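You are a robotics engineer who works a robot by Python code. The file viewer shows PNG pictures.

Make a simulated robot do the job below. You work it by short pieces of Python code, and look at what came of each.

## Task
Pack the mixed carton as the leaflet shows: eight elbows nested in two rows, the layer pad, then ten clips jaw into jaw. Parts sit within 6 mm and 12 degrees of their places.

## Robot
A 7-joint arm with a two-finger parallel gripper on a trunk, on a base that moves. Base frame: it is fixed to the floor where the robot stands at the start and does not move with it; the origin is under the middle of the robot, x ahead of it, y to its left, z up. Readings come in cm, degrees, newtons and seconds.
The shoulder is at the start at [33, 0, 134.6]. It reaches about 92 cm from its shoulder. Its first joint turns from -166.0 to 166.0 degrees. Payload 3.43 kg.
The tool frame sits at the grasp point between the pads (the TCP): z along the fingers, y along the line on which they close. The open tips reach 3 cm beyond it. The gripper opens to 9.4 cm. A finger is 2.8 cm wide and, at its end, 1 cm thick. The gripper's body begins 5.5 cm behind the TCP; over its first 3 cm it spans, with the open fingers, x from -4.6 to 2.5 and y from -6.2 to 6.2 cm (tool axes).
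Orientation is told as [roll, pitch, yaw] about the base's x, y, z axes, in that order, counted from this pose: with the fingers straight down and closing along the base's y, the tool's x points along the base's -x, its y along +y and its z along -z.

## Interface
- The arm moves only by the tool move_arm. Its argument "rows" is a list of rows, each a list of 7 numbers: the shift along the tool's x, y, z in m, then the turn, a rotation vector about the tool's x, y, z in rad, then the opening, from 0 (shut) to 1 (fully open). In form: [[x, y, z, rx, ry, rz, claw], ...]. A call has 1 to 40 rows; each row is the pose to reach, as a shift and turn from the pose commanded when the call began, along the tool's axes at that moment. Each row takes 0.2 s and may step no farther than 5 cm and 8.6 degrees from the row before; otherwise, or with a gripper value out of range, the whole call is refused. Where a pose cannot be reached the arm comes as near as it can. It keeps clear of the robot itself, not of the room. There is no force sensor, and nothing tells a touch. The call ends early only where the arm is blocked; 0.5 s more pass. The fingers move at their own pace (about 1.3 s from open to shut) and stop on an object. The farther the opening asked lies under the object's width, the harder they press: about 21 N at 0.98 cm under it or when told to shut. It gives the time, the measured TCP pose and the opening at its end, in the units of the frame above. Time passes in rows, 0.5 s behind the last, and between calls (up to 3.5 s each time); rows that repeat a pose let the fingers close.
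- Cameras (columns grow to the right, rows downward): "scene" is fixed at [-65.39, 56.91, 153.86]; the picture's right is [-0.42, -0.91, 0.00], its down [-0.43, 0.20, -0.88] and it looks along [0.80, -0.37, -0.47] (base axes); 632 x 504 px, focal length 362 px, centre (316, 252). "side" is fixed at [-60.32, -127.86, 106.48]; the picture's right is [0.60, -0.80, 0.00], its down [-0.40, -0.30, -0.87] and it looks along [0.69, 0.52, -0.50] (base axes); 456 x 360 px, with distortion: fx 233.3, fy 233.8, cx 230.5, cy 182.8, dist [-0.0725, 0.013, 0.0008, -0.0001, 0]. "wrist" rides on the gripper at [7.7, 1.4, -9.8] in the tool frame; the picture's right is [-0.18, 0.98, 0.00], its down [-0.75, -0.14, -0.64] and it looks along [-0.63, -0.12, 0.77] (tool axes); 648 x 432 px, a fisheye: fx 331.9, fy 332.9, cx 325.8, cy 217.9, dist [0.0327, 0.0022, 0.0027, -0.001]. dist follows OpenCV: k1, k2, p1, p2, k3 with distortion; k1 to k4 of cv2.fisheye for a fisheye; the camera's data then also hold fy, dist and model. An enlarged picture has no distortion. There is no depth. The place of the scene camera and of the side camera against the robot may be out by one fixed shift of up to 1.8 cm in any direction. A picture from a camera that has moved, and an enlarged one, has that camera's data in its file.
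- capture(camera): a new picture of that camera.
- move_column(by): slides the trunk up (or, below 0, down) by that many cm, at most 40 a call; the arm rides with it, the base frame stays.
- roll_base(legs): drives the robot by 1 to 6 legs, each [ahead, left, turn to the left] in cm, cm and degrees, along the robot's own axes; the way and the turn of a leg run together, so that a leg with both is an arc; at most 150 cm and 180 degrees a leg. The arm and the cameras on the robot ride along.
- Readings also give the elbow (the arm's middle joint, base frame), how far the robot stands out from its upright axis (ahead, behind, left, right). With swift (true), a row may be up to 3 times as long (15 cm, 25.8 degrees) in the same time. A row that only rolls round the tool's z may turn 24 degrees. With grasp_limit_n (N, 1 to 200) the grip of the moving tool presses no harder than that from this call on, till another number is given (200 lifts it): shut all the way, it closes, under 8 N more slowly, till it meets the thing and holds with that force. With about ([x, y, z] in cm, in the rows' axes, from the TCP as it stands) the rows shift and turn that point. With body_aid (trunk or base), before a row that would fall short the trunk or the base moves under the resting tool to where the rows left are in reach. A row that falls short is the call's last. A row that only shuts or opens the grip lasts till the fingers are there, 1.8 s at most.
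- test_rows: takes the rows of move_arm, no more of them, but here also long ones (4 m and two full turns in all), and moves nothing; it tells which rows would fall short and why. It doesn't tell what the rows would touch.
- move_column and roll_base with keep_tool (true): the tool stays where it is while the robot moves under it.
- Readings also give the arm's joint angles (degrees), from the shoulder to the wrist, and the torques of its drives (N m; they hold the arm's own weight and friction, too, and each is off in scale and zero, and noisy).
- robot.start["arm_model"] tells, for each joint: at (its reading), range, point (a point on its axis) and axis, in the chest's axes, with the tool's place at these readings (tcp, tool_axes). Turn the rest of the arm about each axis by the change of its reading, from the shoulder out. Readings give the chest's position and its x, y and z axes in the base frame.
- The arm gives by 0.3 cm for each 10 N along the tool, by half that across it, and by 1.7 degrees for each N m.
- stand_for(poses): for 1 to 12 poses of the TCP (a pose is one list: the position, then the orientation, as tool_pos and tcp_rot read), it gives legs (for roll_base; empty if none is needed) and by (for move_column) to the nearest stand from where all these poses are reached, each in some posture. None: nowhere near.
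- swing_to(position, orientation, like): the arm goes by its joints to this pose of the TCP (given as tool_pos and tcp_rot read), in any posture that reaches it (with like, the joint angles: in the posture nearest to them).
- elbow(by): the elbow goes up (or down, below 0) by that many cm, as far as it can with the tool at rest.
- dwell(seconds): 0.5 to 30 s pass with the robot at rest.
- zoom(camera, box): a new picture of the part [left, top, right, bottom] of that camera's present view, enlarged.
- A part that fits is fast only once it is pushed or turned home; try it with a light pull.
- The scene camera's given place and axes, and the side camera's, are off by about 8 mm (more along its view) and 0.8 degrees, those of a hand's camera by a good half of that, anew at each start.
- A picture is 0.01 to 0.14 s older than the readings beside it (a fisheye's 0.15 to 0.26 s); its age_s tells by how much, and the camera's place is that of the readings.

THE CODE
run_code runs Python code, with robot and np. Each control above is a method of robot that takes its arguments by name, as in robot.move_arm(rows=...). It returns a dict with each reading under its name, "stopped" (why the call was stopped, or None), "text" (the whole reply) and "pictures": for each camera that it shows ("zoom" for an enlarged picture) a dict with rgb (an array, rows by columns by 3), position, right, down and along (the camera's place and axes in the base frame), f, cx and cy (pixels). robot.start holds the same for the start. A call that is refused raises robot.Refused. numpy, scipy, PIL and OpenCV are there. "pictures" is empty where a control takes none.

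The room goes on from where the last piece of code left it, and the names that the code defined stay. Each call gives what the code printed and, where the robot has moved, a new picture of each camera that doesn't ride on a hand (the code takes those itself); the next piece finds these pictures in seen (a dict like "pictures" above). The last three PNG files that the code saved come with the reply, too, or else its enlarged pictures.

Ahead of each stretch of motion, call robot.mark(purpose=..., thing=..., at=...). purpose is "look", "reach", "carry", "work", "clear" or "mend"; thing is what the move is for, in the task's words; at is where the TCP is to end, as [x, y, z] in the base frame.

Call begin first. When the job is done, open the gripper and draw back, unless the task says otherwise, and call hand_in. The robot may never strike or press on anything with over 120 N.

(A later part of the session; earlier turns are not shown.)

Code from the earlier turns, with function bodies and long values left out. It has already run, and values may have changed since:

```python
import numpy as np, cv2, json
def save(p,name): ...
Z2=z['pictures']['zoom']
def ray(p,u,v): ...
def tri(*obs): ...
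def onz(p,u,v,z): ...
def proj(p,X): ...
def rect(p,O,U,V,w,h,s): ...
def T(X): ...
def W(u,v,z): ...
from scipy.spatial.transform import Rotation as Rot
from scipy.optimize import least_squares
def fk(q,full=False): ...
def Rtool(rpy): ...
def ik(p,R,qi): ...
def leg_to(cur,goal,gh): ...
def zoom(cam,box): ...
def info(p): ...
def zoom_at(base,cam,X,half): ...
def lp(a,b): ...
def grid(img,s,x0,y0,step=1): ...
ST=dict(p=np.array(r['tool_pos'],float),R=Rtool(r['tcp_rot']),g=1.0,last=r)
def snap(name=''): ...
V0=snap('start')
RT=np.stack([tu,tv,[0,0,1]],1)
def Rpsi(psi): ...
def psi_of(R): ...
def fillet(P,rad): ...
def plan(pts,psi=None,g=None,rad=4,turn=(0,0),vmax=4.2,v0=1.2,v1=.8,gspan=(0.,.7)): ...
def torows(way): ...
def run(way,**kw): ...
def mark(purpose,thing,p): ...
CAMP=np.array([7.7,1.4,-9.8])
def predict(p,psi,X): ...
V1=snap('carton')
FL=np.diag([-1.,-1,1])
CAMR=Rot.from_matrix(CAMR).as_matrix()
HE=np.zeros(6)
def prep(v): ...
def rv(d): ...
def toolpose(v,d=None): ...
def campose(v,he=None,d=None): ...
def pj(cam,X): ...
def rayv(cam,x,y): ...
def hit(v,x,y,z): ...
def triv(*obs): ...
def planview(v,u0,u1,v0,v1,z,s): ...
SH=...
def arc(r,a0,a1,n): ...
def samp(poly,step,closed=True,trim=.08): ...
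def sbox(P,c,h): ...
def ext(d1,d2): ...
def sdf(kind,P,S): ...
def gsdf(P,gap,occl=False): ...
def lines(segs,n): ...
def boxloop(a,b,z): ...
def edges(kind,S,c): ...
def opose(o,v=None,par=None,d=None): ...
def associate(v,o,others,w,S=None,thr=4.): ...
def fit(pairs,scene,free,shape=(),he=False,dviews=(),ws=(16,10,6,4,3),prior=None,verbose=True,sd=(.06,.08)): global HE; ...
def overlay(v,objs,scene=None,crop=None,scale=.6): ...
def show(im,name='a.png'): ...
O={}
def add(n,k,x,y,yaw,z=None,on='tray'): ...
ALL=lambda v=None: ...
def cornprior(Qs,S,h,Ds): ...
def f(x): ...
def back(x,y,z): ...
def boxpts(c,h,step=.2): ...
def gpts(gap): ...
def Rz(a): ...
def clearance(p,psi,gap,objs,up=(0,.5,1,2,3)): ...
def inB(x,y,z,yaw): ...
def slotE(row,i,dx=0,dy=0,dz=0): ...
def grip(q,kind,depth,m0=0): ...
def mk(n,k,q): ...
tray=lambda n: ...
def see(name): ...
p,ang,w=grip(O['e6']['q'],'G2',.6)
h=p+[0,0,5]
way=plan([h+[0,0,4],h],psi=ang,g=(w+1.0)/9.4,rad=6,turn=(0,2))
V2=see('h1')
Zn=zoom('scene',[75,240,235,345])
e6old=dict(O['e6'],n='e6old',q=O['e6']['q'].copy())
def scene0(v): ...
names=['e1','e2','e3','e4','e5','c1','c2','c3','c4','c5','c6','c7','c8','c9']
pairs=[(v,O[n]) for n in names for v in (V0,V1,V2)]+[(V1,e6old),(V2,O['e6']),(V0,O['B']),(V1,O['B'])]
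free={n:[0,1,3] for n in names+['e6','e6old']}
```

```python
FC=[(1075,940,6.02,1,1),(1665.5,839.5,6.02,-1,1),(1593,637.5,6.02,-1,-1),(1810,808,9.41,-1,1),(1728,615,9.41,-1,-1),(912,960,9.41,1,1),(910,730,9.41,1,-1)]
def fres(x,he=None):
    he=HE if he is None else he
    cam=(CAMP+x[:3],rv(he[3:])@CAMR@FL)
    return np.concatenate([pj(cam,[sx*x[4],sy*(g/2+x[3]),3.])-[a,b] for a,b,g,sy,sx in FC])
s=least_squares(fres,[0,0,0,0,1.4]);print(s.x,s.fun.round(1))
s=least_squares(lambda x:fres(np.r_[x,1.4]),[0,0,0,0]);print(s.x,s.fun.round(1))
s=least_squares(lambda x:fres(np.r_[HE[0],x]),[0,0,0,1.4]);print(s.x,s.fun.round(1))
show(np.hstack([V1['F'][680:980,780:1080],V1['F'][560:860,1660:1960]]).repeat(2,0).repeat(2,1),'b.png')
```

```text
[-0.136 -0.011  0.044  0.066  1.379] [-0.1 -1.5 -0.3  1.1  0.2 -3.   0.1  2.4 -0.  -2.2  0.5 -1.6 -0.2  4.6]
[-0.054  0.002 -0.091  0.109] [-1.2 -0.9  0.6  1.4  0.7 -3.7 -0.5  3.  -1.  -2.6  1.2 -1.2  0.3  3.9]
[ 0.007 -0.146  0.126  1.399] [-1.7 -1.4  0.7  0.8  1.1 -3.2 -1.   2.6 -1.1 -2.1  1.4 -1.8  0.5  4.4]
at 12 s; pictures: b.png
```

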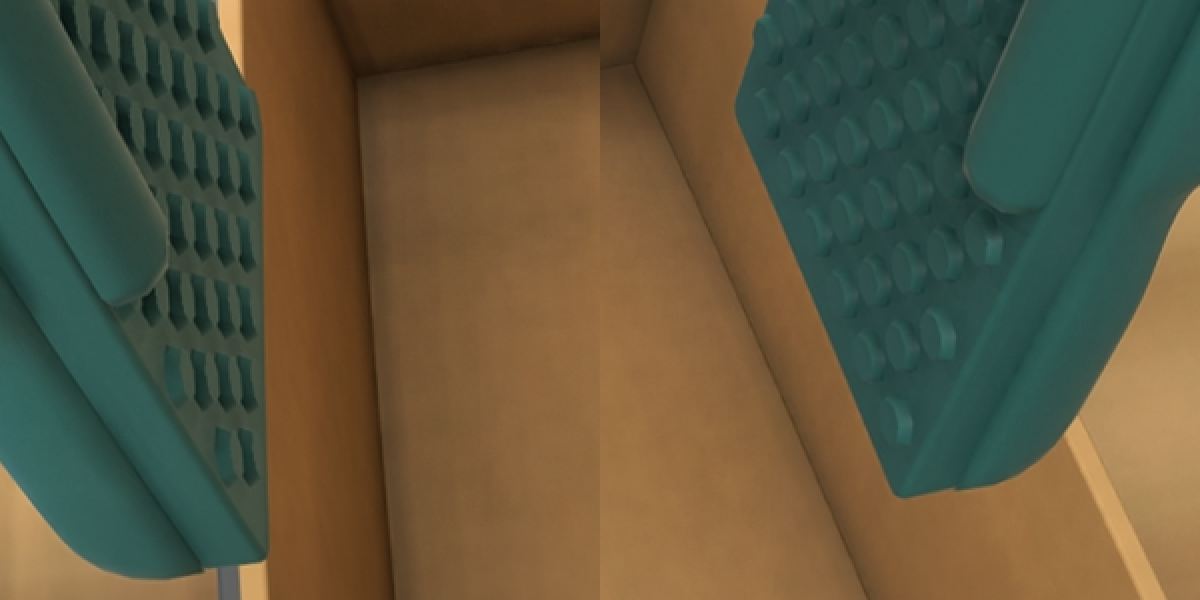

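```python
SH.update(g0=.1,gw=1.39)
def fedges(gap,S):
    h=gap/2+S['g0'];w=S['gw'];sg=[];n=[]
    for s in (1,-1):
        sg+=[((w,s*h,1.0),(w,s*h,2.95)),((w,s*(h+.04),3),(w,s*(h+.3),3))];n+=[12,4]
    sg+=[((w-.1,-h,3),(-w+.1,-h,3))];n+=[14]
    if gap>8: sg+=[((w-.1,h,3),(-w+.1,h,3))];n+=[14]
    return lines(sg,n)
def fassoc(v,w=4):
    cam=(CAMP+HE[:3],rv(HE[3:])@CAMR@FL);P,D=fedges(v['read']['finger_gap'],SH)
    x=pj(cam,P);tg=pj(cam,P+.02*D)-x;tg/=np.linalg.norm(tg,axis=1)[:,None];n=np.c_[-tg[:,1],tg[:,0]]
    s=np.arange(-w-1,w+1.01,.25);Q=(x[:,None,None]+n[:,None,None]*s[None,:,None,None]+tg[:,None,None]*np.array([-3,-1.5,0,1.5,3])[None,None,:,None]).reshape(len(x),-1,2).astype(np.float32)
    I=cv2.remap(v['S'],Q[...,0],Q[...,1],cv2.INTER_LINEAR).reshape(len(x),len(s),5,3).mean(2)
    G=np.linalg.norm(I[:,4:]-I[:,:-4],axis=-1);s=s[2:-2];j=G.argmax(1)
    return dict(gap=v['read']['finger_gap'],x=x+n*s[j][:,None],n=n,wt=(G.max(1)>3)*1.)
FA=[]
def fprior(Qs,S,h,Ds,raw=False):
    cam=(CAMP+h[:3],rv(h[3:])@CAMR@FL)
    e=np.concatenate([((pj(cam,fedges(A['gap'],S)[0])-A['x'])*A['n']).sum(1)*A['wt'] for A in FA])
    return e if raw else np.r_[np.sign(e)*np.sqrt(np.log1p(e**2))/1.2,(S['gw']-1.39)/.02,(S['g0']-.08)/.05]
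HE[:3]=[-.054,0,-.09]
for it in range(3):
    FA[:]=[fassoc(v,5 if it==0 else 3) for v in (V0,V1,V2)]
    s=least_squares(lambda x:np.r_[fprior(0,dict(SH,g0=x[6],gw=x[7]),x[:6],0),(x[3:6]-[-.256,.258,-.01])/[.1,.1,.2]],np.r_[HE,SH['g0'],SH['gw']]);HE=s.x[:6].copy();SH.update(g0=s.x[6],gw=s.x[7])
    print(s.x,np.median(abs(fprior(0,SH,HE,0,True))))
print(fprior(0,SH,HE,0,True).round(1))
HEf=HE.copy();HE=np.array([-0.022,-0.275,-0.002,-0.256,0.258,-0.008])
_=fit(pairs,scene0,free,shape=('Rs','a','s0','rb','Ri','cs','ch','ztray','ca','cb','cH','ct','g0','gw'),he=True,dviews=(V0,V1,V2),ws=(4,3,3),prior=fprior,verbose=False,sd=(.08,.1))
print(HE,{k:round(float(x),3) for k,x in SH.items()},V0['d'],V1['d'],V2['d'],np.median(abs(fprior(0,SH,HE,0,True))));print(O['B']['q'],O['e6']['q'])
```

```text
[-0.083 -0.019 -0.078 -0.383  0.276  0.169  0.086  1.39 ] 0.24873822303211307
[-0.079 -0.019 -0.085 -0.386  0.275  0.166  0.088  1.39 ] 0.24631577004534416
[-0.08  -0.018 -0.086 -0.384  0.279  0.167  0.088  1.39 ] 0.2825526537435643
[-3.3 -2.3 -2.8 -3.  -2.5 -2.3 -2.5 -2.8 -2.8 -3.  -2.5 -2.8 -0.3 -0.  -0.3 -0.3  0.2 -0.3 -0.3 -0.5 -0.3 -0.2  0.   0.   0.  -0.2  0.3  0.   0.   0.   0.
  0.  -0.3 -0.  -0.  -0.  -0.  -0.  -0.  -0.  -0.3 -0.3 -0.3 -0.3 -0.3 -0.3 -0.2 -0.5  0.  -0.2 -0.5  0.   0.  -0.2 -0.5  3.5  0.3  0.3  3.5  0.  -3.5 -3.5
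 -3.5  1.  -3.5 -3.5 -3.5  0.7  0.7  0.7  0.7  0.7 -0.3 -0.3 -0.3 -0.5 -0.3 -0.3 -0.5 -0.5 -0.3 -0.2  0.  -0.  -0.5 -0.2 -0.2 -0.2  0.   0.   0.   0.  -0.3
 -0.  -0.  -0.  -0.3 -0.3 -0.  -0.  -0.3 -0.3 -0.3 -0.3 -0.3 -0.3 -0.2 -0.5  0.  -0.2 -0.5 -0.7 -0.2 -0.2 -0.5 -0.5 -0.7  0.   0.   0.  -0.  -0.3 -0.  -0.
 -0.  -0.  -0.5 -0.3 -0.  -0.3 -0.   3.5  0.2  0.2  0.2  0.2  1.  -0.   0.2  0.5 -0.   1.   1.   1.   0.5  0.3  0.8  1.   0.   0.   0.   0.   0.5  0.5  0.5
  0.5  0.5  0.5  0.5  0.5  0.5  0.5  0.2  0.5  0.5  0.2]
[-0.075 -0.001 -0.087 -0.331  0.266  0.196] {'Rs': 1.904, 'a': 4.216, 's0': 2.031, 'rb': 1.756, 'Ri': 1.655, 'hb': 1.95, 'cs': 1.003, 'ch': 2.242, 'ca': 10.45, 'cb': 9.047, 'ct': 0.28, 'cH': 6.475, 'pa': 10.2, 'pb': 8.75, 'pt': 0.3, 'rt': 0.28, 'rH': 2.1, 'ztray': 80.263, 'g0': 0.09, 'gw': 1.391} [ 0.124  0.021 -0.037 -0.009 -0.057  0.02 ] [-0.075  0.052  0.075  0.021 -0.057  0.011] [-0.049 -0.073 -0.038 -0.064 -0.046 -0.02 ] 0.29553940524464484
[57.233 16.596 81.179  1.579  0.     0.   ] [ 20.169  15.821  82.167 -50.154   0.      0.   ]
at 12 s; pictures: none, as the robot has not moved
```

```python
for kd,m0 in [('G2',0),('G3w',2.35),('G3w',1.0),('G3c',1.0),('G3c',2.35),('G1c',3.5)]:
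    p,ang,w=grip(O['e6']['q'],kd,.6,m0);print(kd,m0,p,round(ang,1),clearance(p,ang,w+.9,tray('e6')))
def offs(v):
    p,R=toolpose(v);return p-v['tp_cmd'],np.degrees(Rot.from_matrix(R@v['tR_cmd'].T).as_rotvec())
for v in (V0,V1,V2): print(offs(v))
```

```text
G2 0 [21.188 14.601 84.567] -50.2 {'c4': 1.5, 'c5': 0.6, 'c7': 0.99}
G3w 2.35 [21.11  13.377 84.567] -5.2 {}
G3w 1.0 [21.231 14.721 84.567] -5.2 {}
G3c 1.0 [21.062 14.58  84.567] -95.2 {'c4': -0.26, 'c5': 1.4, 'c7': 0.34}
G3c 2.35 [22.406 14.459 84.567] -95.2 {'c4': -0.27, 'c7': 0.22}
G1c 3.5 [19.855 12.335 84.567] -5.2 {'c7': 0.99}
(array([ 0.046, -0.018, -0.105]), array([-0.009, -0.057,  0.02 ]))
(array([-0.099,  0.029, -0.173]), array([-0.018,  0.147, -0.118]))
(array([ 0.151, -0.153, -0.269]), array([ 0.122, -0.012,  0.074]))
at 12 s; pictures: none, as the robot has not moved
```

```python
p,ang,w=grip(O['e6']['q'],'G2',.6);dp,dr=offs(V2);pc=p-dp
mark('reach','elbow',p);run(plan([pc+[0,0,4.4],pc],psi=ang-dr[2],rad=1.5,turn=(0,3.5),v0=1.,v1=.6))
V3=see('g1')
def locate(v,names,scene=None,ws=(12,8,5,3),sd=(.25,.12)):
    scene=scene or ALL
    As=fit([(v,O[n]) for n in names],scene,{},dviews=(v,),ws=ws,sd=sd,verbose=False)
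    print('located',v['name'],v['d'].round(2),'offs',*[x.round(2) for x in offs(v)],{A['o']['n']:len(A['idx']) for A in As})
locate(V3,['c5','c7','c8','c2','c1','c4','c9','e4'])
_=fit([(V3,O['e6'])],ALL,{'e6':[0,1,3]},ws=(10,6,4,3))
tp,tR=toolpose(V3);print('tool',tp,psi_of(RT@tR),'want',grip(O['e6']['q'],'G2',.6))
show(overlay(V3,ALL()))
```

```text
t 13.7 at [21.04 14.75 84.84] -50.2 err [ 0.   -0.19 -0.19] [-0.1  0.   0.3] gap 6.02 q [-82.0, 77.3, 130.6, 110.2, -60.1, -58.6, 8.6] trunk 134.4 
["joints allow a turn about the tool's z of: [40.0, -250.0]"]
g1 cam-cmd [-0.078 -0.192 -0.235] [ 0.079 -0.052 -0.171] read-cmd [ 0.002 -0.187 -0.186] [-0.141  0.012  0.327]
located g1 [ 0.06  0.06  0.17  0.03 -0.01 -0.11] offs [ 0.02 -0.13 -0.05] [-0.   -0.02 -0.03] {'c5': 145, 'c7': 186, 'c8': 143, 'c4': 11, 'c9': 115, 'e4': 138}
g1 e6 n 172 / 178 med px 0.67 [ 20.17  15.82  82.17 -50.14   0.     0.  ]
tool [21.054 14.621 84.791] -50.25490977176389 want (array([21.193, 14.601, 84.567]), np.float64(-50.13659769198834), np.float64(5.007617669964286))
at 14 s; pictures: scene, side, a.png
```

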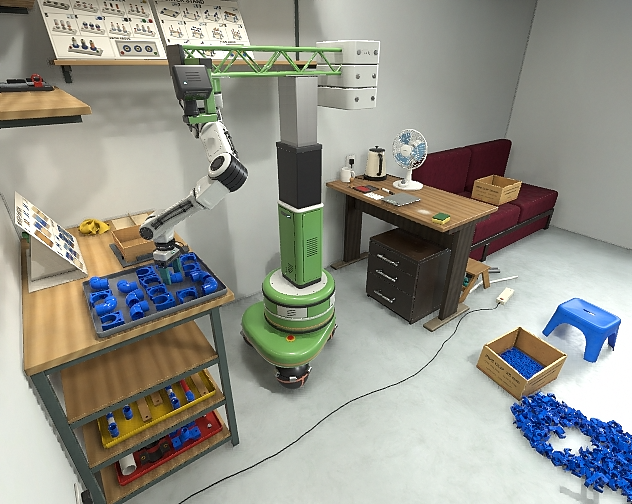

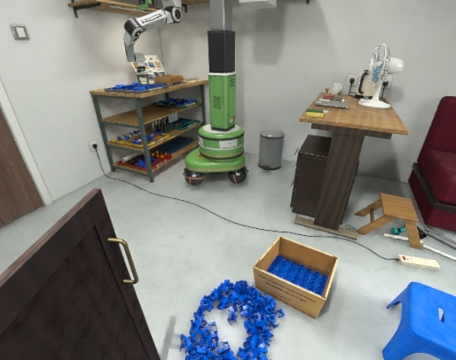

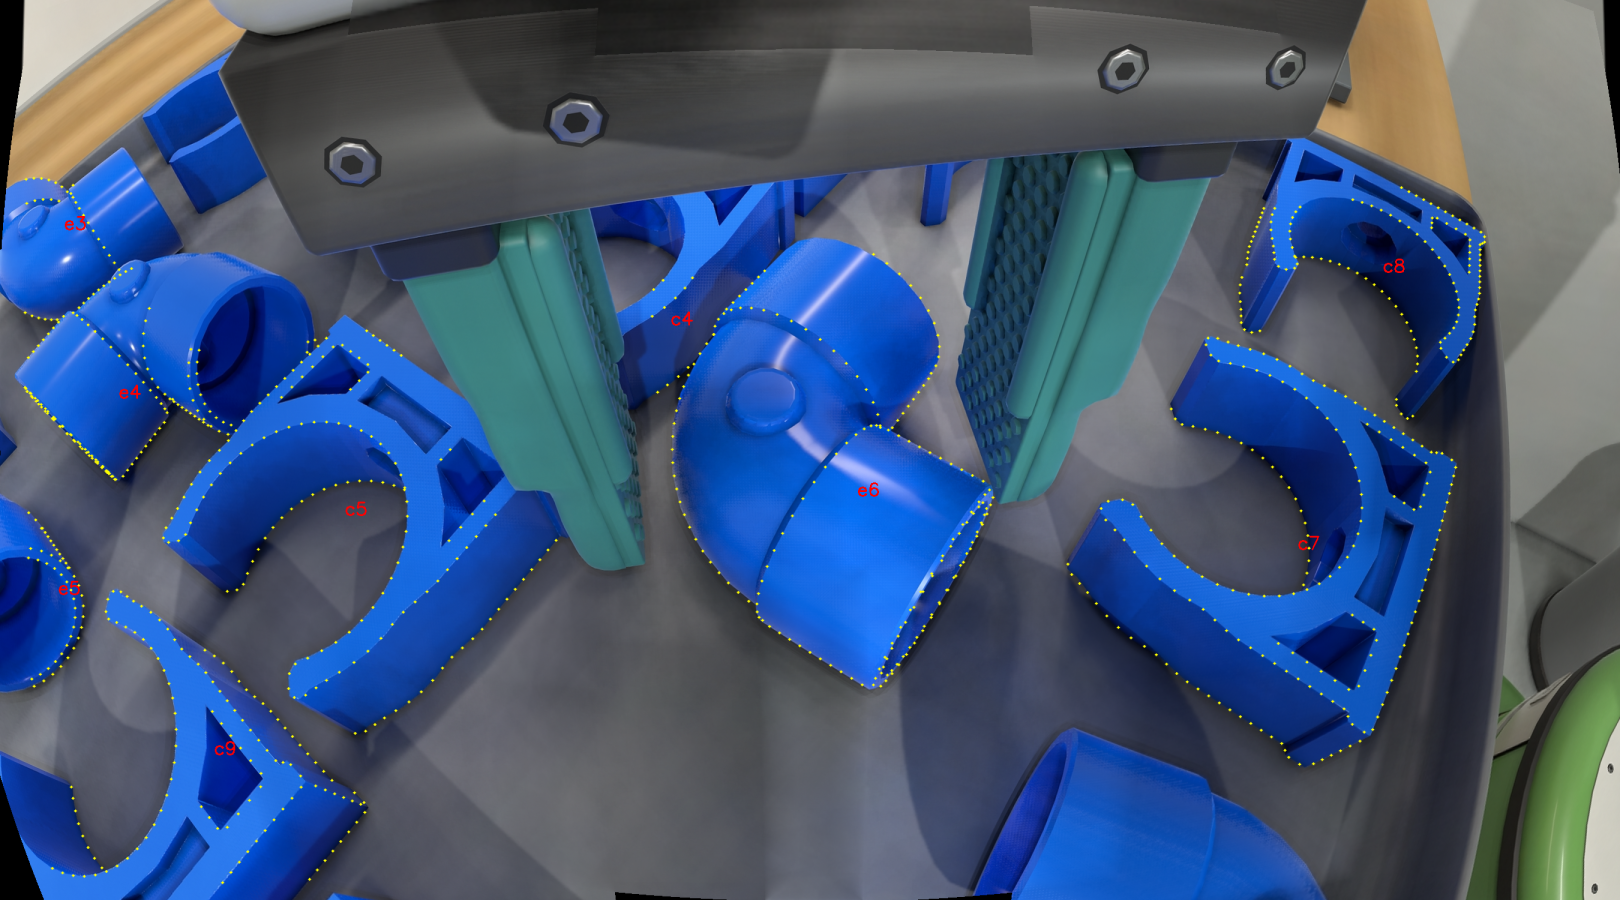

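```python
V4=see('g1b');locate(V4,['c5','c7','c8','c2','c1','c4','c9','e4']);print('tool',toolpose(V4)[0],'before',toolpose(V3)[0]);print(np.abs(V4['F'].astype(int)-V3['F']).mean())
```

```text
g1b cam-cmd [-0.078 -0.192 -0.235] [ 0.079 -0.052 -0.171] read-cmd [ 0.002 -0.187 -0.186] [-0.141  0.012  0.327]
located g1b [ 0.06  0.06  0.16  0.03 -0.   -0.11] offs [ 0.02 -0.13 -0.05] [-0.   -0.02 -0.03] {'c5': 145, 'c7': 186, 'c8': 143, 'c4': 11, 'c9': 115, 'e4': 139}
tool [21.054 14.621 84.791] before [21.054 14.621 84.791]
2.874485925925926
at 14 s; pictures: 133_zoom.png, 134_zoom.png, 135_zoom.png
```

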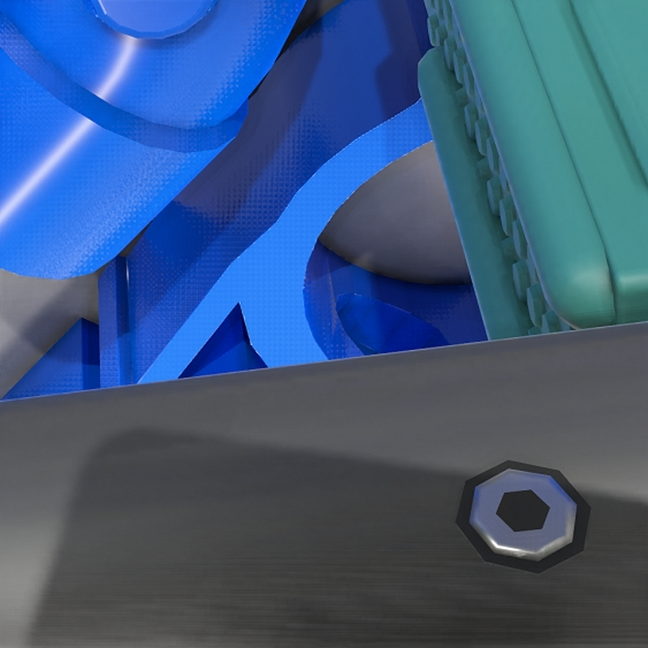

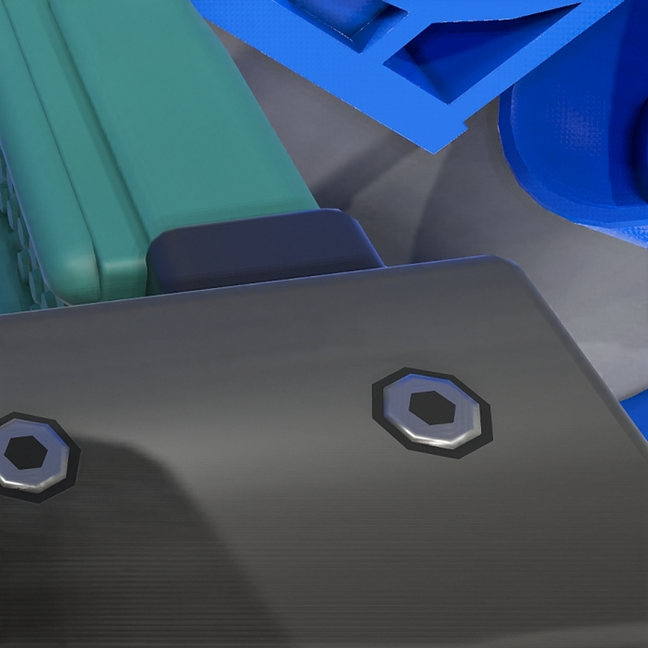

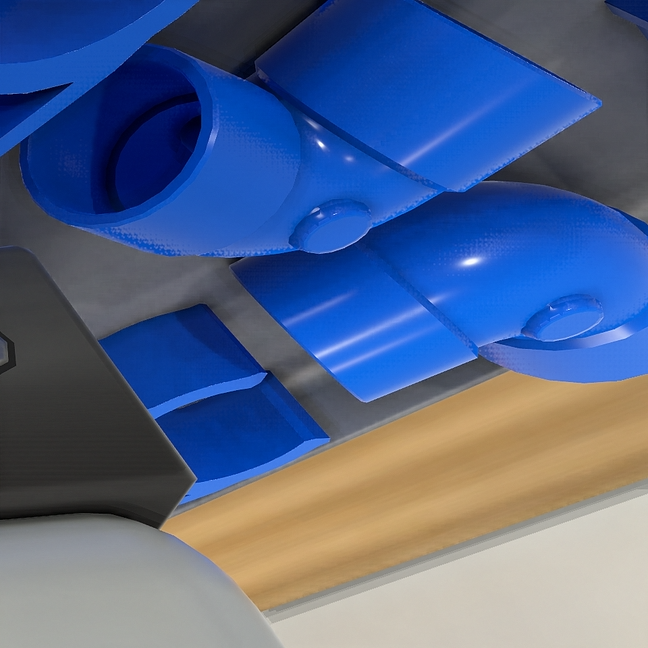

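```python
_plan=plan
def plan(pts,psi=None,g=None,ease=True,**kw):
    kw.setdefault('v1',.35)
    w=_plan(pts,psi,g,**kw)
    if ease and len(w)>1:
        a,b=w[-2],w[-1];w.insert(-1,(b[0]+(a[0]-b[0])*.2,b[1]+(a[1]-b[1])*.2,b[2]))
    return w
def here(): return T(ST['p'])
def setgrip(gap): return [(here(),ST['psi'],gap/9.4)]
p,ang,w=grip(O['e6']['q'],'G2',.6);pc=p-offs(V4)[0]
mark('reach','elbow',p);run([(pc,ST['psi'],ST['g']),(pc,ST['psi'],(w-.8)/9.4)])
tq=slotE(1,4,-1.5);pt_,at_,_=grip(tq,'G2',.6);hv=pt_+[0,0,7.6]
mark('carry','elbow',pt_)
run(plan([pc+[0,0,7],(40,17.5,95),hv+[0,0,2],hv],psi=at_,rad=5,turn=(3,2)))
V5=see('p1');show(overlay(V5,ALL()))
```

```text
t 15.3 at [21.18 14.73 84.61] -50.2 err [ 0.14 -0.12 -0.11] [-0.2 -0.1  0.3] gap 4.92 q [-81.8, 77.0, 130.7, 110.2, -59.9, -58.7, 8.3] trunk 134.4 
["joints allow a turn about the tool's z of: [40.0, -250.0]"]
t 18.9 at [63.03 21.25 93.08] 1.6 err [-0.16  0.03 -0.16] [-0.1 -0.3 -0.1] gap 4.92 q [-18.1, 53.3, 89.5, 98.7, -53.8, -95.3, -80.2] trunk 134.51 
["joints allow a turn about the tool's z of: [260.0, -110.0]"]
p1 cam-cmd [-0.071  0.022 -0.098] [-0.082 -0.296 -0.236] read-cmd [-0.165  0.027 -0.163] [-0.092 -0.303 -0.079]
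at 19 s; pictures: scene, side, a.png
```

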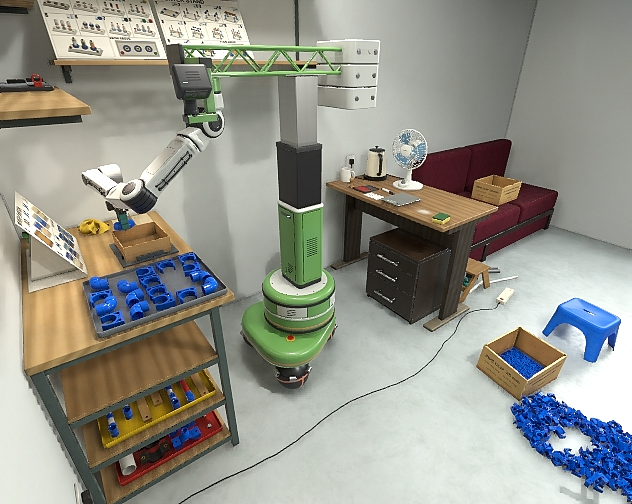

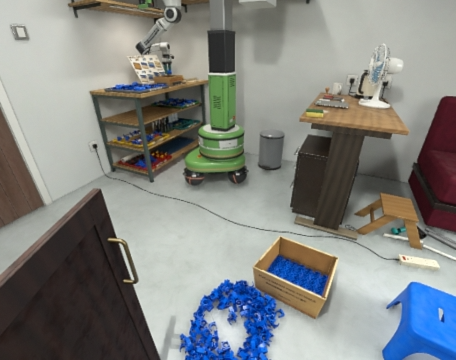

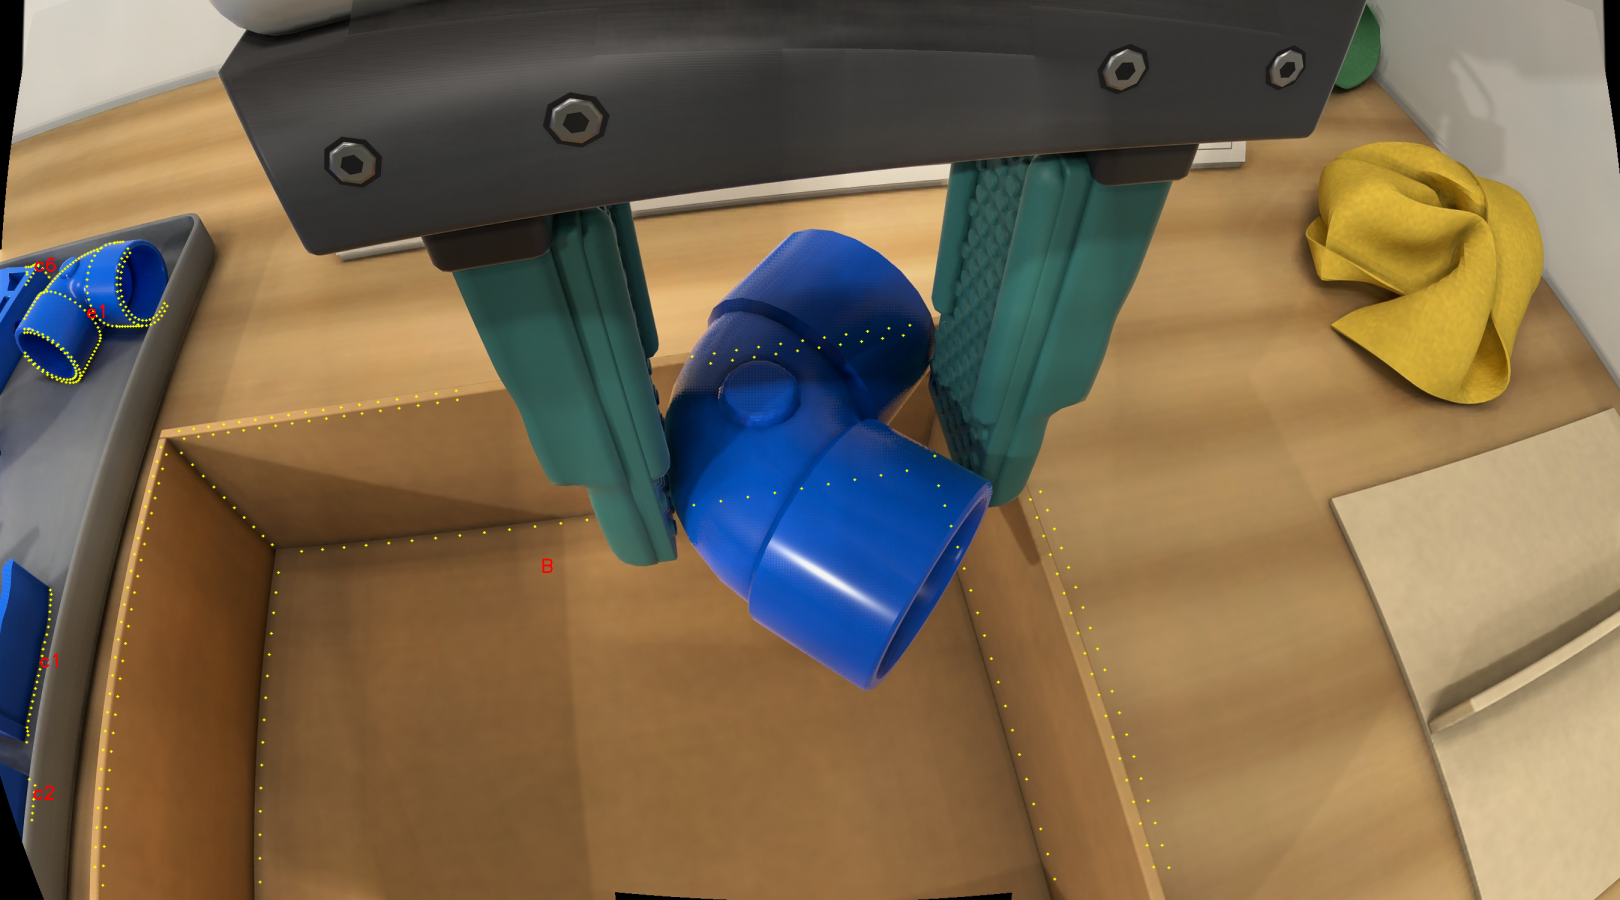

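```python
def score(v,objs,scene):
    s=0;n=0
    for o in objs:
        A=associate(v,o,scene,2)
        if A is None: continue
        p,R=opose(o,v);e=((pj(campose(v),edges(o['k'],SH,A['cl'])[0][A['idx']]@R.T+p)-A['x'])*A['n']).sum(1)
        s+=(np.exp(-.5*(e/.8)**2)*A['wt']).sum();n+=A['nvis']
    return s/max(n,1)
def locate2(v,names,scene=None,span=.25):
    scene=scene or ALL;objs=[O[n] for n in names];best=None
    for dx,dy in [(0,0),(span,0),(-span,0),(0,span),(0,-span),(span,span),(-span,span),(span,-span),(-span,-span)]:
        v['d']=np.array([dx,dy,0,0,0,0.]);fit([(v,o) for o in objs],scene,{},dviews=(v,),ws=(8,5,3),sd=(.25,.12),verbose=False)
        sc_=score(v,objs,scene(v))
        if best is None or sc_>best[0]: best=(sc_,v['d'].copy())
        if sc_>.72: break
    v['d']=best[1];print('located',v['name'],'score %.2f'%best[0],v['d'].round(2),'offs',*[x.round(2) for x in offs(v)])
def hold(n,p,psi):
    o=O[n];q=o['q'];o['q']=np.r_[Rz(-psi)@(q[:3]-p),q[3]-psi,0,0];o['held']=True;o['on']=None
def fitheld(v,n,ws=(24,16,10,6,4,3)):
    _=fit([(v,O[n])],ALL,{n:[0,1,2,3,4,5]},ws=ws);print('score %.2f'%score(v,[O[n]],ALL()))
hold('e6',p,ang);print(O['e6']['q']);fitheld(V5,'e6');locate2(V5,['B','e1'])
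show(overlay(V5,ALL()))
```

```text
[-1.589 -0.    -2.4    0.     0.     0.   ]
p1 e6 n 145 / 155 med px 0.50 [-1.59 -0.01 -2.25  0.   -1.06  1.42]
score 0.60
located p1 score 0.63 [ 0.23 -0.16  0.06  0.01 -0.02 -0.03] offs [ 0.11 -0.13 -0.07] [-0.08 -0.32 -0.19]
at 19 s; pictures: a.png
```

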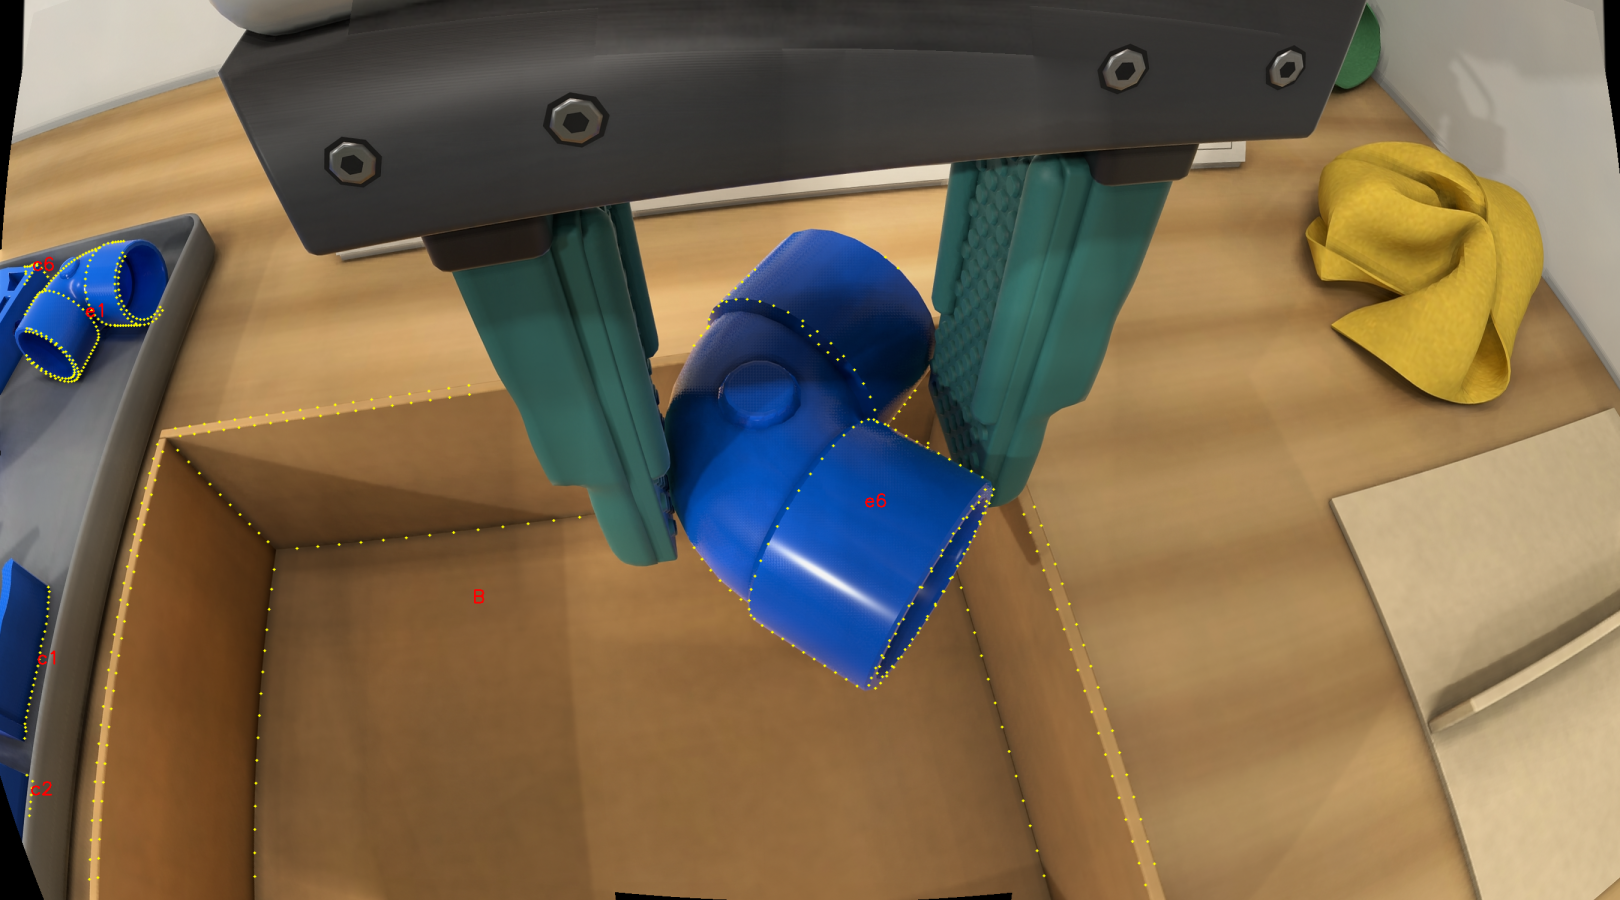

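```python
def gsdf(P,gap,occl=False):
    Q=P.copy();Q[...,1]=np.abs(Q[...,1]);h=gap/2
    d=np.minimum(sbox(Q,[0,h+.5,1.6],[1.4,.5,1.4]),sbox(Q,[0,h+.75,-2.6],[1.4,.75,2.9]))
    d=np.minimum(d,sbox(Q,[-1.05,0,-8],[3.55,6.2,2.5]))
    if occl: d=np.minimum(np.minimum(d,sbox(Q,[0,h+.7,-2.6],[1.45,.85,3.1])),sbox(Q,[0,h+.9,-4.7],[1.6,.9,.8]))-.12
    return d
fitheld(V5,'e6',(6,4,3))
def placepose(n,tq):
    q=O[n]['q'];psi=tq[3]-q[3];psi=ST['psi']+(psi-ST['psi']+180)%360-180
    return tq[:3]-Rz(psi)@q[:3],psi
def ppts(k):
    if k=='E':
        g=np.stack(np.meshgrid(np.arange(-1.2,4.6,.1),np.arange(-4.6,4.6,.1),np.arange(-2,2.01,.125)),-1).reshape(-1,3)
    elif k=='C': g=np.stack(np.meshgrid(np.arange(-3.5,3.5,.06),np.arange(-4.4,2.3,.06),[.01,1.1,2.2]),-1).reshape(-1,3)
    d=sdf(k,g,SH)
    if k=='C':
        d=sdf(k,np.c_[g[:,:2],np.full(len(g),1.1)],SH)
    return g[(d<0)&(d>-.07)]
PP={k:ppts(k) for k in 'EC'}
def partclear(k,q,objs,up=(0,.5,1,2,3)):
    p,R=opose(dict(q=q));P=PP[k]@R.T+p;P=np.vstack([P+[0,0,u] for u in up]);out={}
    for o in objs:
        c,R2=opose(o)
        if o['k'] in 'EC' and np.linalg.norm(c[:2]-p[:2])>14: continue
        L=(P-c)@R2
        if o['k']=='B': d=min((SH['ca']-np.abs(L[:,0])).min(),(SH['cb']-np.abs(L[:,1])).min())
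        elif o['k']=='P': d=(np.abs(L[:,1])-SH['rt']).min()
        else: d=sdf(o['k'],L,SH).min()
        if d<1: out[o['n']]=round(float(d),2)
    return out
def free_objs(n): return [o for o in O.values() if o['n']!=n and not o.get('held')]
def drop(n,tq): O[n].update(q=np.array(tq,float),held=False,on=None)
tq=slotE(1,4,-1.5,.0,.04);pt_,at_=placepose('e6',tq);dp,dr=offs(V5)
print(pt_,at_,clearance(pt_,at_,5.45,free_objs('e6')),partclear('E',tq,free_objs('e6')))
pc=pt_-dp;mark('carry','elbow',pt_)
run(plan([pc+[0,0,6.3],pc],psi=at_-dr[2],rad=1,turn=(0,6),v0=.8,vmax=2.5)+[(pc,at_-dr[2],5.45/9.4)])
drop('e6',slotE(1,4,-1.5))
p,ang,w=grip(O['e2']['q'],'G2',.7);h=p+[0,0,5]
mark('reach','elbow',p)
run(plan([pc+[0,0,9],(38,26,95),h+[0,0,3],h],psi=ang,g=(w+1)/9.4,rad=5,turn=(6,2),gspan=(.2,.8)))
V6=see('h2');locate2(V6,['e1','e3','e4','c6','c4','c1']);_=fit([(V6,O['e2'])],ALL,{'e2':[0,1,3]},ws=(10,6,4,3));print(score(V6,[O['e2']],ALL()))
show(overlay(V6,ALL()))
```

```text
p1 e6 n 164 / 175 med px 0.50 [-1.59 -0.01 -2.26  0.01 -0.96  1.3 ]
score 0.59
[63.031 21.256 85.38 ] 1.5720658902906166 {'B': 0.3} {'B': 0.36}
t 20.8 at [62.92 21.39 85.45] 1.8 err [-0.02 -0.15  0.  ] [ 0.  -0.2  0. ] gap 5.39 q [-18.3, 48.7, 93.9, 90.4, -48.7, -87.3, -76.4] trunk 134.39 
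["joints allow a turn about the tool's z of: [260.0, -130.0]"]
t 24.4 at [24.16 29.83 89.47] -47.6 err [-0.06  0.    0.03] [-0.  -0.3  0.2] gap 6.0 q [-67.7, 70.0, 109.2, 93.1, -68.2, -73.0, 15.4] trunk 134.56 
["joints allow a turn about the tool's z of: [160.0, -230.0]"]
h2 cam-cmd [-0.032  0.039 -0.044] [ 0.047 -0.344 -0.053] read-cmd [-0.06   0.004  0.033] [-0.012 -0.283  0.208]
located h2 score 0.64 [ 0.08 -0.12 -0.03 -0.03  0.02 -0.08] offs [ 0.03 -0.1  -0.04] [-0.02 -0.29 -0.  ]
h2 e2 n 191 / 191 med px 0.55 [ 23.08  31.    82.17 -47.48   0.     0.  ]
0.620796257431833
at 24 s; pictures: scene, side, a.png
```

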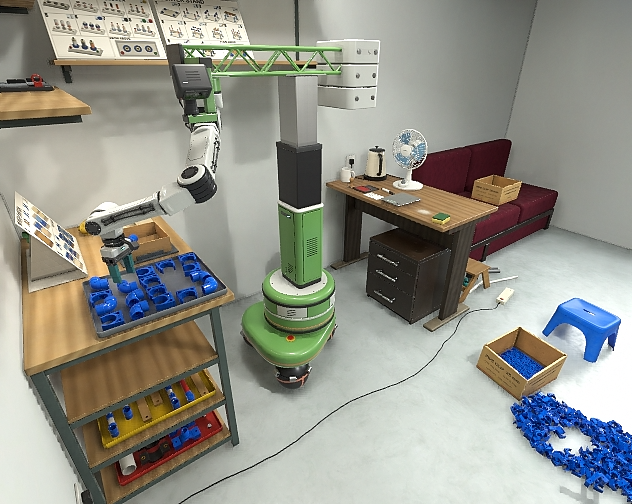

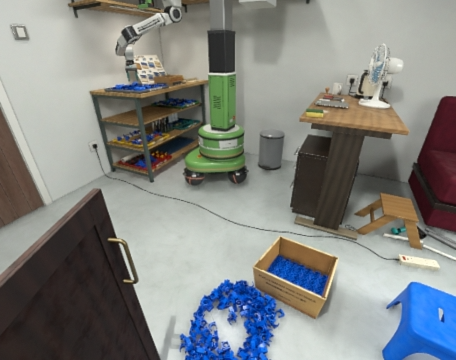

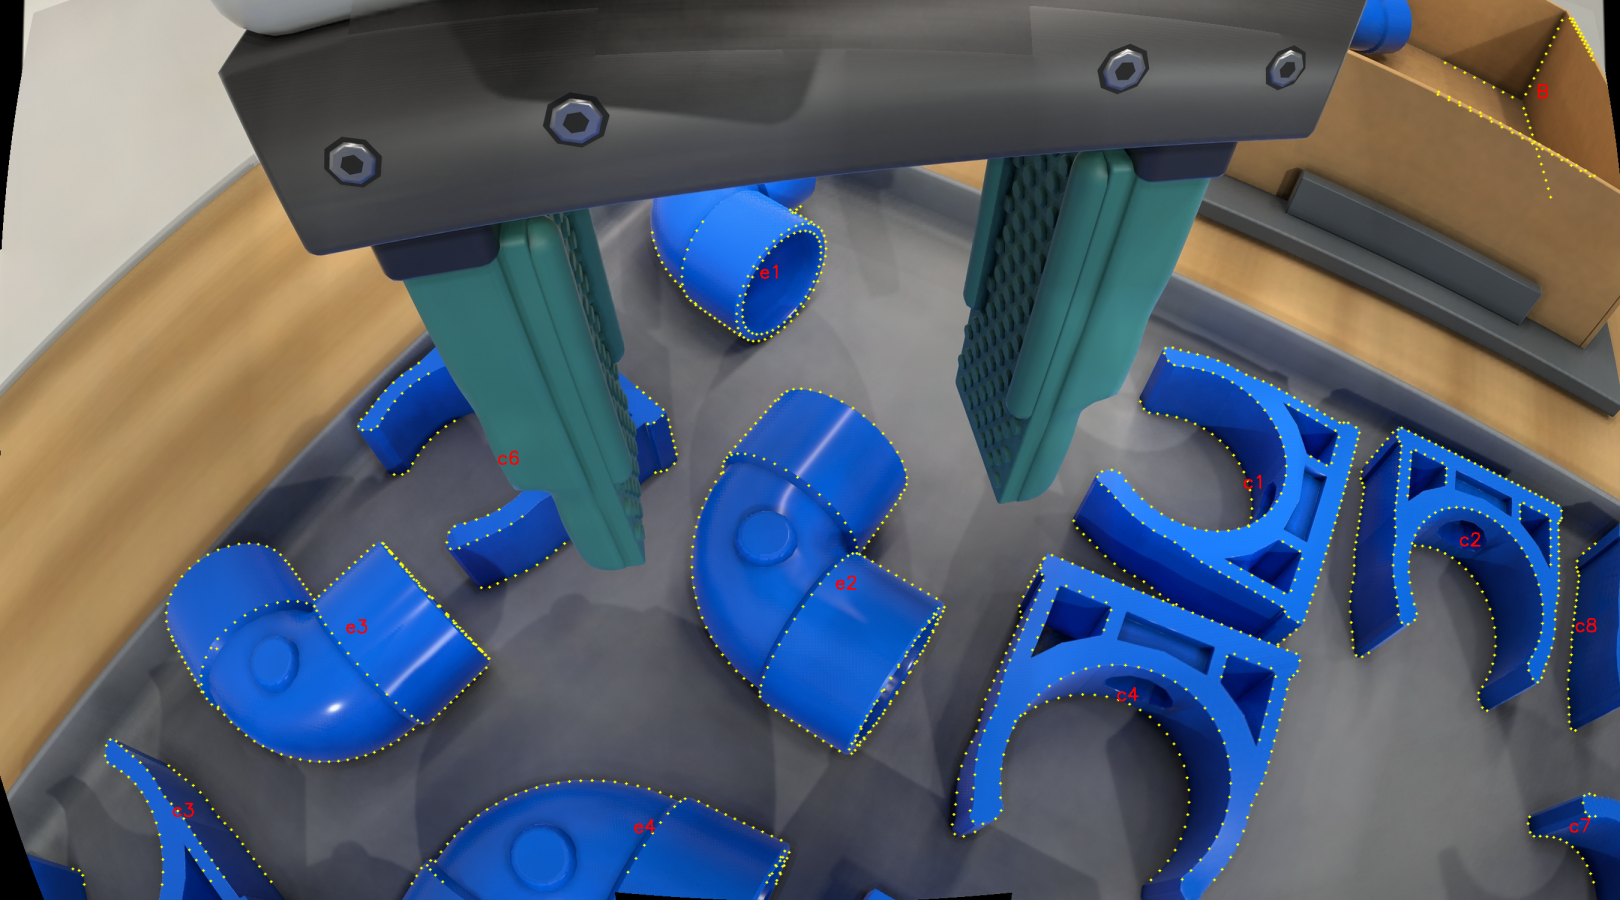

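```python
def near(a,ref,mod=360): return ref+(a-ref+mod/2)%mod-mod/2
def pick(n,v,p,ang,w,squeeze=.8,thing='elbow'):
    ang=near(ang,ST['psi'],180);dp,dr=offs(v);pc=p-dp
    cl=clearance(p,ang,ST['last']['finger_gap'],free_objs(None));print('pick clear',cl)
    assert min(cl.values())>.12
    mark('reach',thing,p);z0=here()[2]
    way=plan([pc+[0,0,(z0-pc[2])*.75],pc],psi=ang-dr[2],rad=1.,turn=(0,(z0-pc[2])*.7),v0=.9)
    run(way+[(pc,ang-dr[2],max(w-squeeze,0)/9.4)]);hold(n,p,ang);return pc
def carry(n,tq,pc,dz,thing='elbow',zc=95,psi=None,lift=7):
    pt_,at_=placepose(n,tq);at_=at_ if psi is None else near(at_,psi);hv=pt_+[0,0,dz]
    mid=np.array([41,pc[1]+(hv[1]-pc[1])*(41-pc[0])/(hv[0]-pc[0]),max(zc,hv[2]+1.5)])
    mark('carry',thing,pt_)
    way=plan([pc+[0,0,lift],mid,hv+[0,0,1.8],hv],psi=at_,rad=5,turn=(3,2))
    t=robot.test_rows(rows=torows(way[:40]))['text']
    assert t.startswith('every row'),t
    run(way)
p,ang,w=grip(O['e2']['q'],'G2',.7);pc=pick('e2',V6,p,ang,w)
carry('e2',slotE(1,1,1.8),pc,7.7)
V7=see('p2');fitheld(V7,'e2',(12,8,5,3));locate2(V7,['B']);_=fit([(V7,O['e6'])],ALL,{'e6':[0,1,3]},ws=(12,8,5,3))
def toB(q): b=O['B']['q'];return np.r_[Rz(-b[3])@(q[:3]-b[:3]),near(q[3]-b[3],45)].round(2)
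print(toB(O['e6']['q']));show(overlay(V7,ALL()))
```

```text
pick clear {'e2': 0.35, 'c4': 0.91}
t 27.0 at [24.12 29.93 84.5 ] -47.5 err [ 0.05 -0.04 -0.11] [ 0.1 -0.4  0.1] gap 4.88 q [-66.2, 66.0, 111.8, 86.6, -65.9, -68.7, 17.8] trunk 134.6 
["joints allow a turn about the tool's z of: [160.0, -230.0]"]
t 29.9 at [51.14 20.92 93.08] 1.6 err [ 0.14  0.07 -0.17] [ 0.   0.  -0.1] gap 4.91 q [-40.7, 54.5, 98.9, 111.0, -53.8, -95.3, -73.0] trunk 134.61 
["joints allow a turn about the tool's z of: [260.0, -120.0]"]
p2 cam-cmd [ 0.048 -0.008 -0.182] [-0.061  0.039 -0.225] read-cmd [ 0.142  0.068 -0.173] [ 0.     0.    -0.079]
p2 e2 n 162 / 173 med px 0.49 [-1.59 -0.13 -2.14  1.23 -0.44  0.69]
score 0.59
located p2 score 0.58 [ 0.08 -0.07  0.06 -0.02  0.06 -0.02] offs [ 0.17 -0.04 -0.11] [-0.05  0.08 -0.17]
p2 e6 n 147 / 151 med px 0.62 [61.59 21.2  83.08  1.78  0.    0.  ]
[4.48 4.48 1.9  0.2 ]
at 30 s; pictures: scene, side, a.png
```

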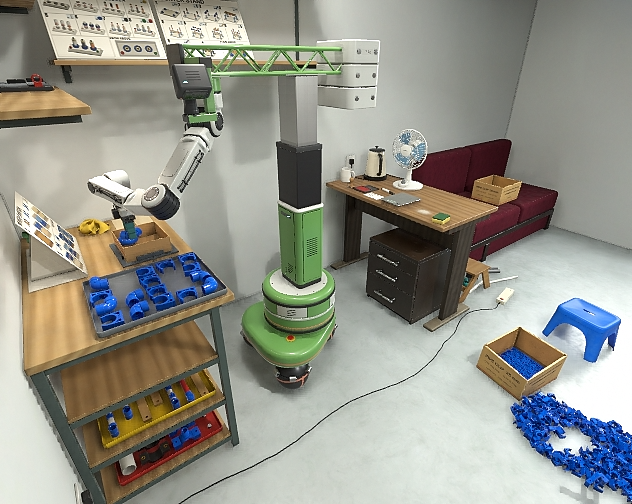

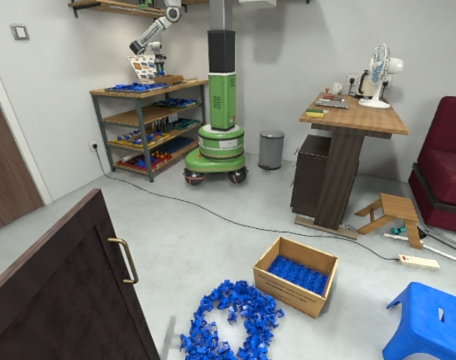

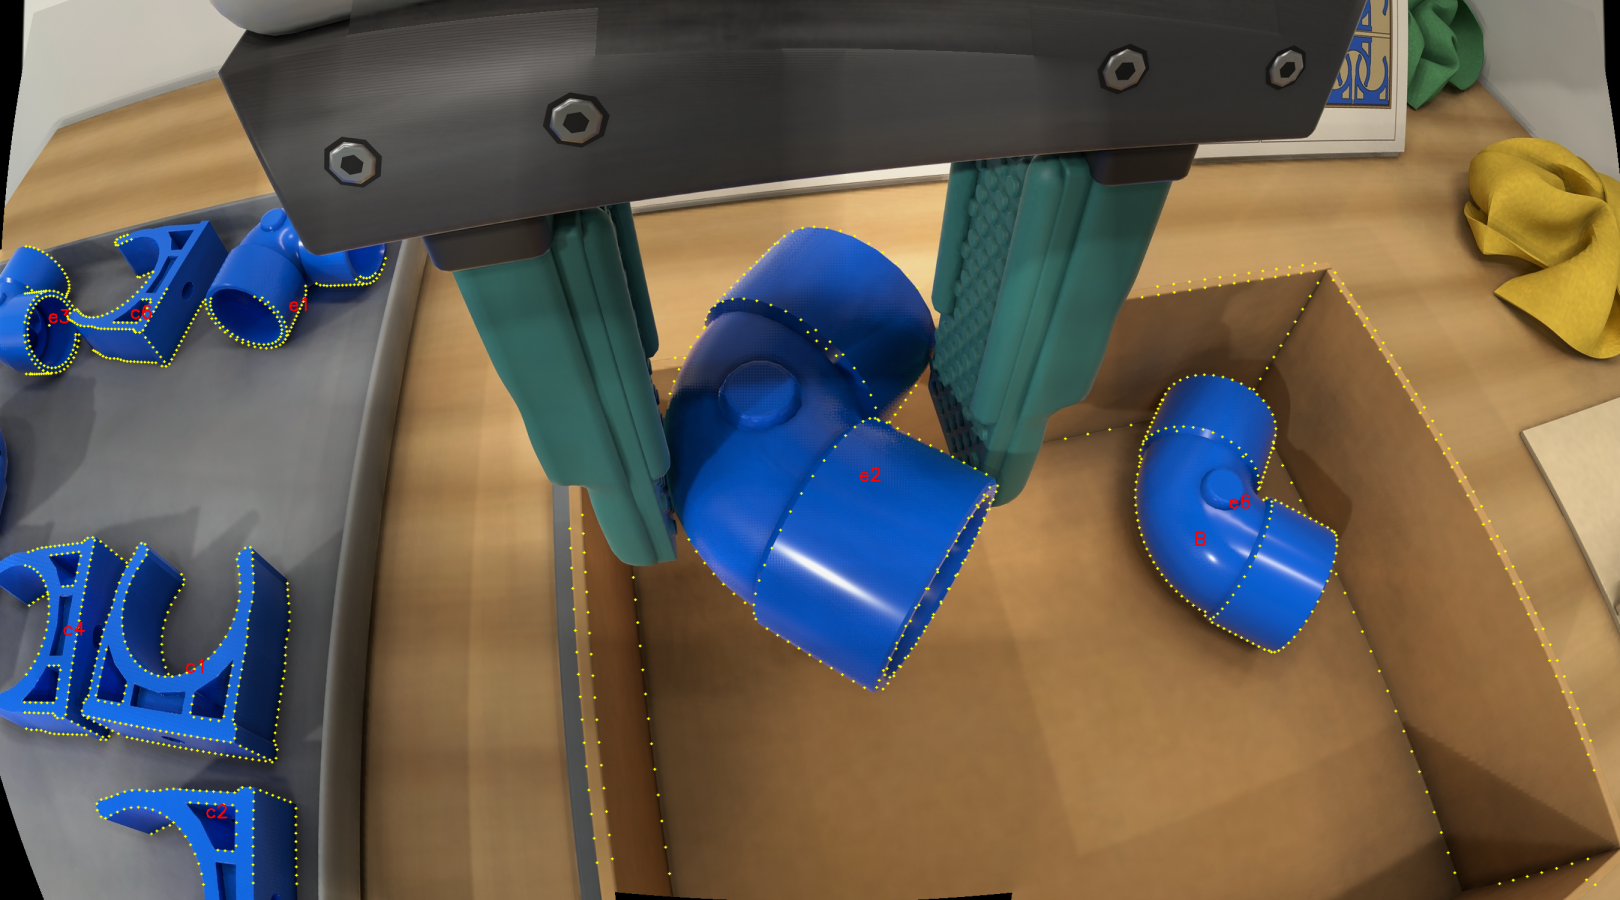

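```python
EX=[-9.32,-4.28,.76,5.80];EY=4.47
def slotE(row,i,dx=0,dy=0,dz=0):
    s=1 if row==1 else -1
    return inB(s*(EX[i-1]+dx),s*(EY+dy),SH['Rs']+dz,0 if row==1 else 180)
def place(n,v,tq,gap,thing='elbow',minc=.1,dzfix=0):
    pt_,at_=placepose(n,tq);dp,dr=offs(v)
    c1=clearance(pt_,at_,gap,free_objs(n));c2=partclear(O[n]['k'],tq,[o for o in free_objs(n)]);print('place clear fingers',c1,'part',c2)
    assert min(list(c1.values())+list(c2.values())+[9])>minc
    pc=pt_-dp+[0,0,dzfix];mark('carry',thing,pt_);dz=here()[2]-pc[2]
    run(plan([pc+[0,0,dz-.7],pc],psi=at_-dr[2],rad=.6,turn=(0,dz-1),v0=.6,vmax=2.2)+[(pc,at_-dr[2],gap/9.4)])
    drop(n,tq);return pc
def spread(row,v,pc,n1,n4):
    s=1 if row==1 else -1;dp,dr=offs(v);Rs=SH['Rs']
    q1,q4=toB(O[n1]['q']),toB(O[n4]['q']);xa=s*q1[0]+Rs*2**.5+1.4;xb=s*q4[0]-.915;y=q1[1]
    xa2=EX[0]-.12+Rs*2**.5+1.4;xb2=EX[3]+.2-.915;g0=xb-xa-2.9;g1=xb2-xa2-2
    a=inB(s*(xa+xb+.1)/2,y,4.05,0)[:3];b=inB(s*(xa2+xb2)/2,y,4.05,0)[:3];psi=near(O['B']['q'][3],ST['psi'],180)
    print('spread gaps',g0,g1,clearance(a,psi,g0,free_objs(None)))
    mark('work','end elbows of the row',b);a=a-dp;b=b-dp;top=a[2]+4.1
    run(plan([np.r_[pc[:2],top],np.r_[a[:2],top],a],psi=psi-dr[2],g=g0/9.4,rad=1.3,gspan=(.3,.62),turn=(3,3),vmax=2.5,v0=1.)
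        +[(a+(b-a)*t,psi-dr[2],(g0+(g1-g0)*t)/9.4) for t in (.15,.32,.5,.68,.84,.95,1)])
    O[n1]['q']=slotE(row,1,-.12);O[n4]['q']=slotE(row,4,.2);return b
pc=place('e2',V7,slotE(1,1,1.8,0,.04),5.45);O['e2']['q'][2]-=.04
pc=spread(1,V7,pc,'e2','e6')
V8=see('s1');locate2(V8,['B'])
for n in ('e2','e6'): _=fit([(V8,O[n])],ALL,{n:[0,1,3]},ws=(20,12,8,5,3));print(toB(O[n]['q']))
show(overlay(V8,ALL()))
```

```text
place clear fingers {'B': 0.27} part {'B': 0.38}
t 32.1 at [51.01 21.03 85.37] 0.5 err [ 0.12  0.07 -0.  ] [0.  0.  0.3] gap 5.52 q [-42.0, 50.5, 105.1, 102.7, -48.3, -86.8, -68.2] trunk 134.45 
["joints allow a turn about the tool's z of: [270.0, -220.0]"]
spread gaps 4.091952884411246 8.431952884411245 {'B': 1.05, 'e2': 0.35, 'e6': 0.4}
t 35.4 at [56.81 21.1  85.34] 1.8 err [ 0.11 -0.   -0.03] [-0.1  0.1  0.4] gap 8.22 q [-31.0, 48.2, 99.3, 97.7, -47.5, -88.3, -73.0] trunk 134.45 
["joints allow a turn about the tool's z of: [270.0, -140.0]"]
s1 cam-cmd [0.009 0.008 0.036] [ 0.008  0.167 -0.027] read-cmd [ 0.109 -0.003 -0.032] [-0.103  0.096  0.449]
located s1 score 0.52 [ 0.29 -0.16 -0.03 -0.03 -0.01 -0.01] offs [ 0.35 -0.15 -0.02] [-0.07  0.12  0.2 ]
s1 e2 n 105 / 133 med px 1.24 [47.82 20.87 83.08  0.47  0.    0.  ]
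[-9.29  4.53  1.9  -1.11]
s1 e6 n 47 / 81 med px 0.84 [63.44 21.36 83.08 -0.77  0.    0.  ]
[ 6.34  4.59  1.9  -2.35]
at 35 s; pictures: scene, side, a.png
```

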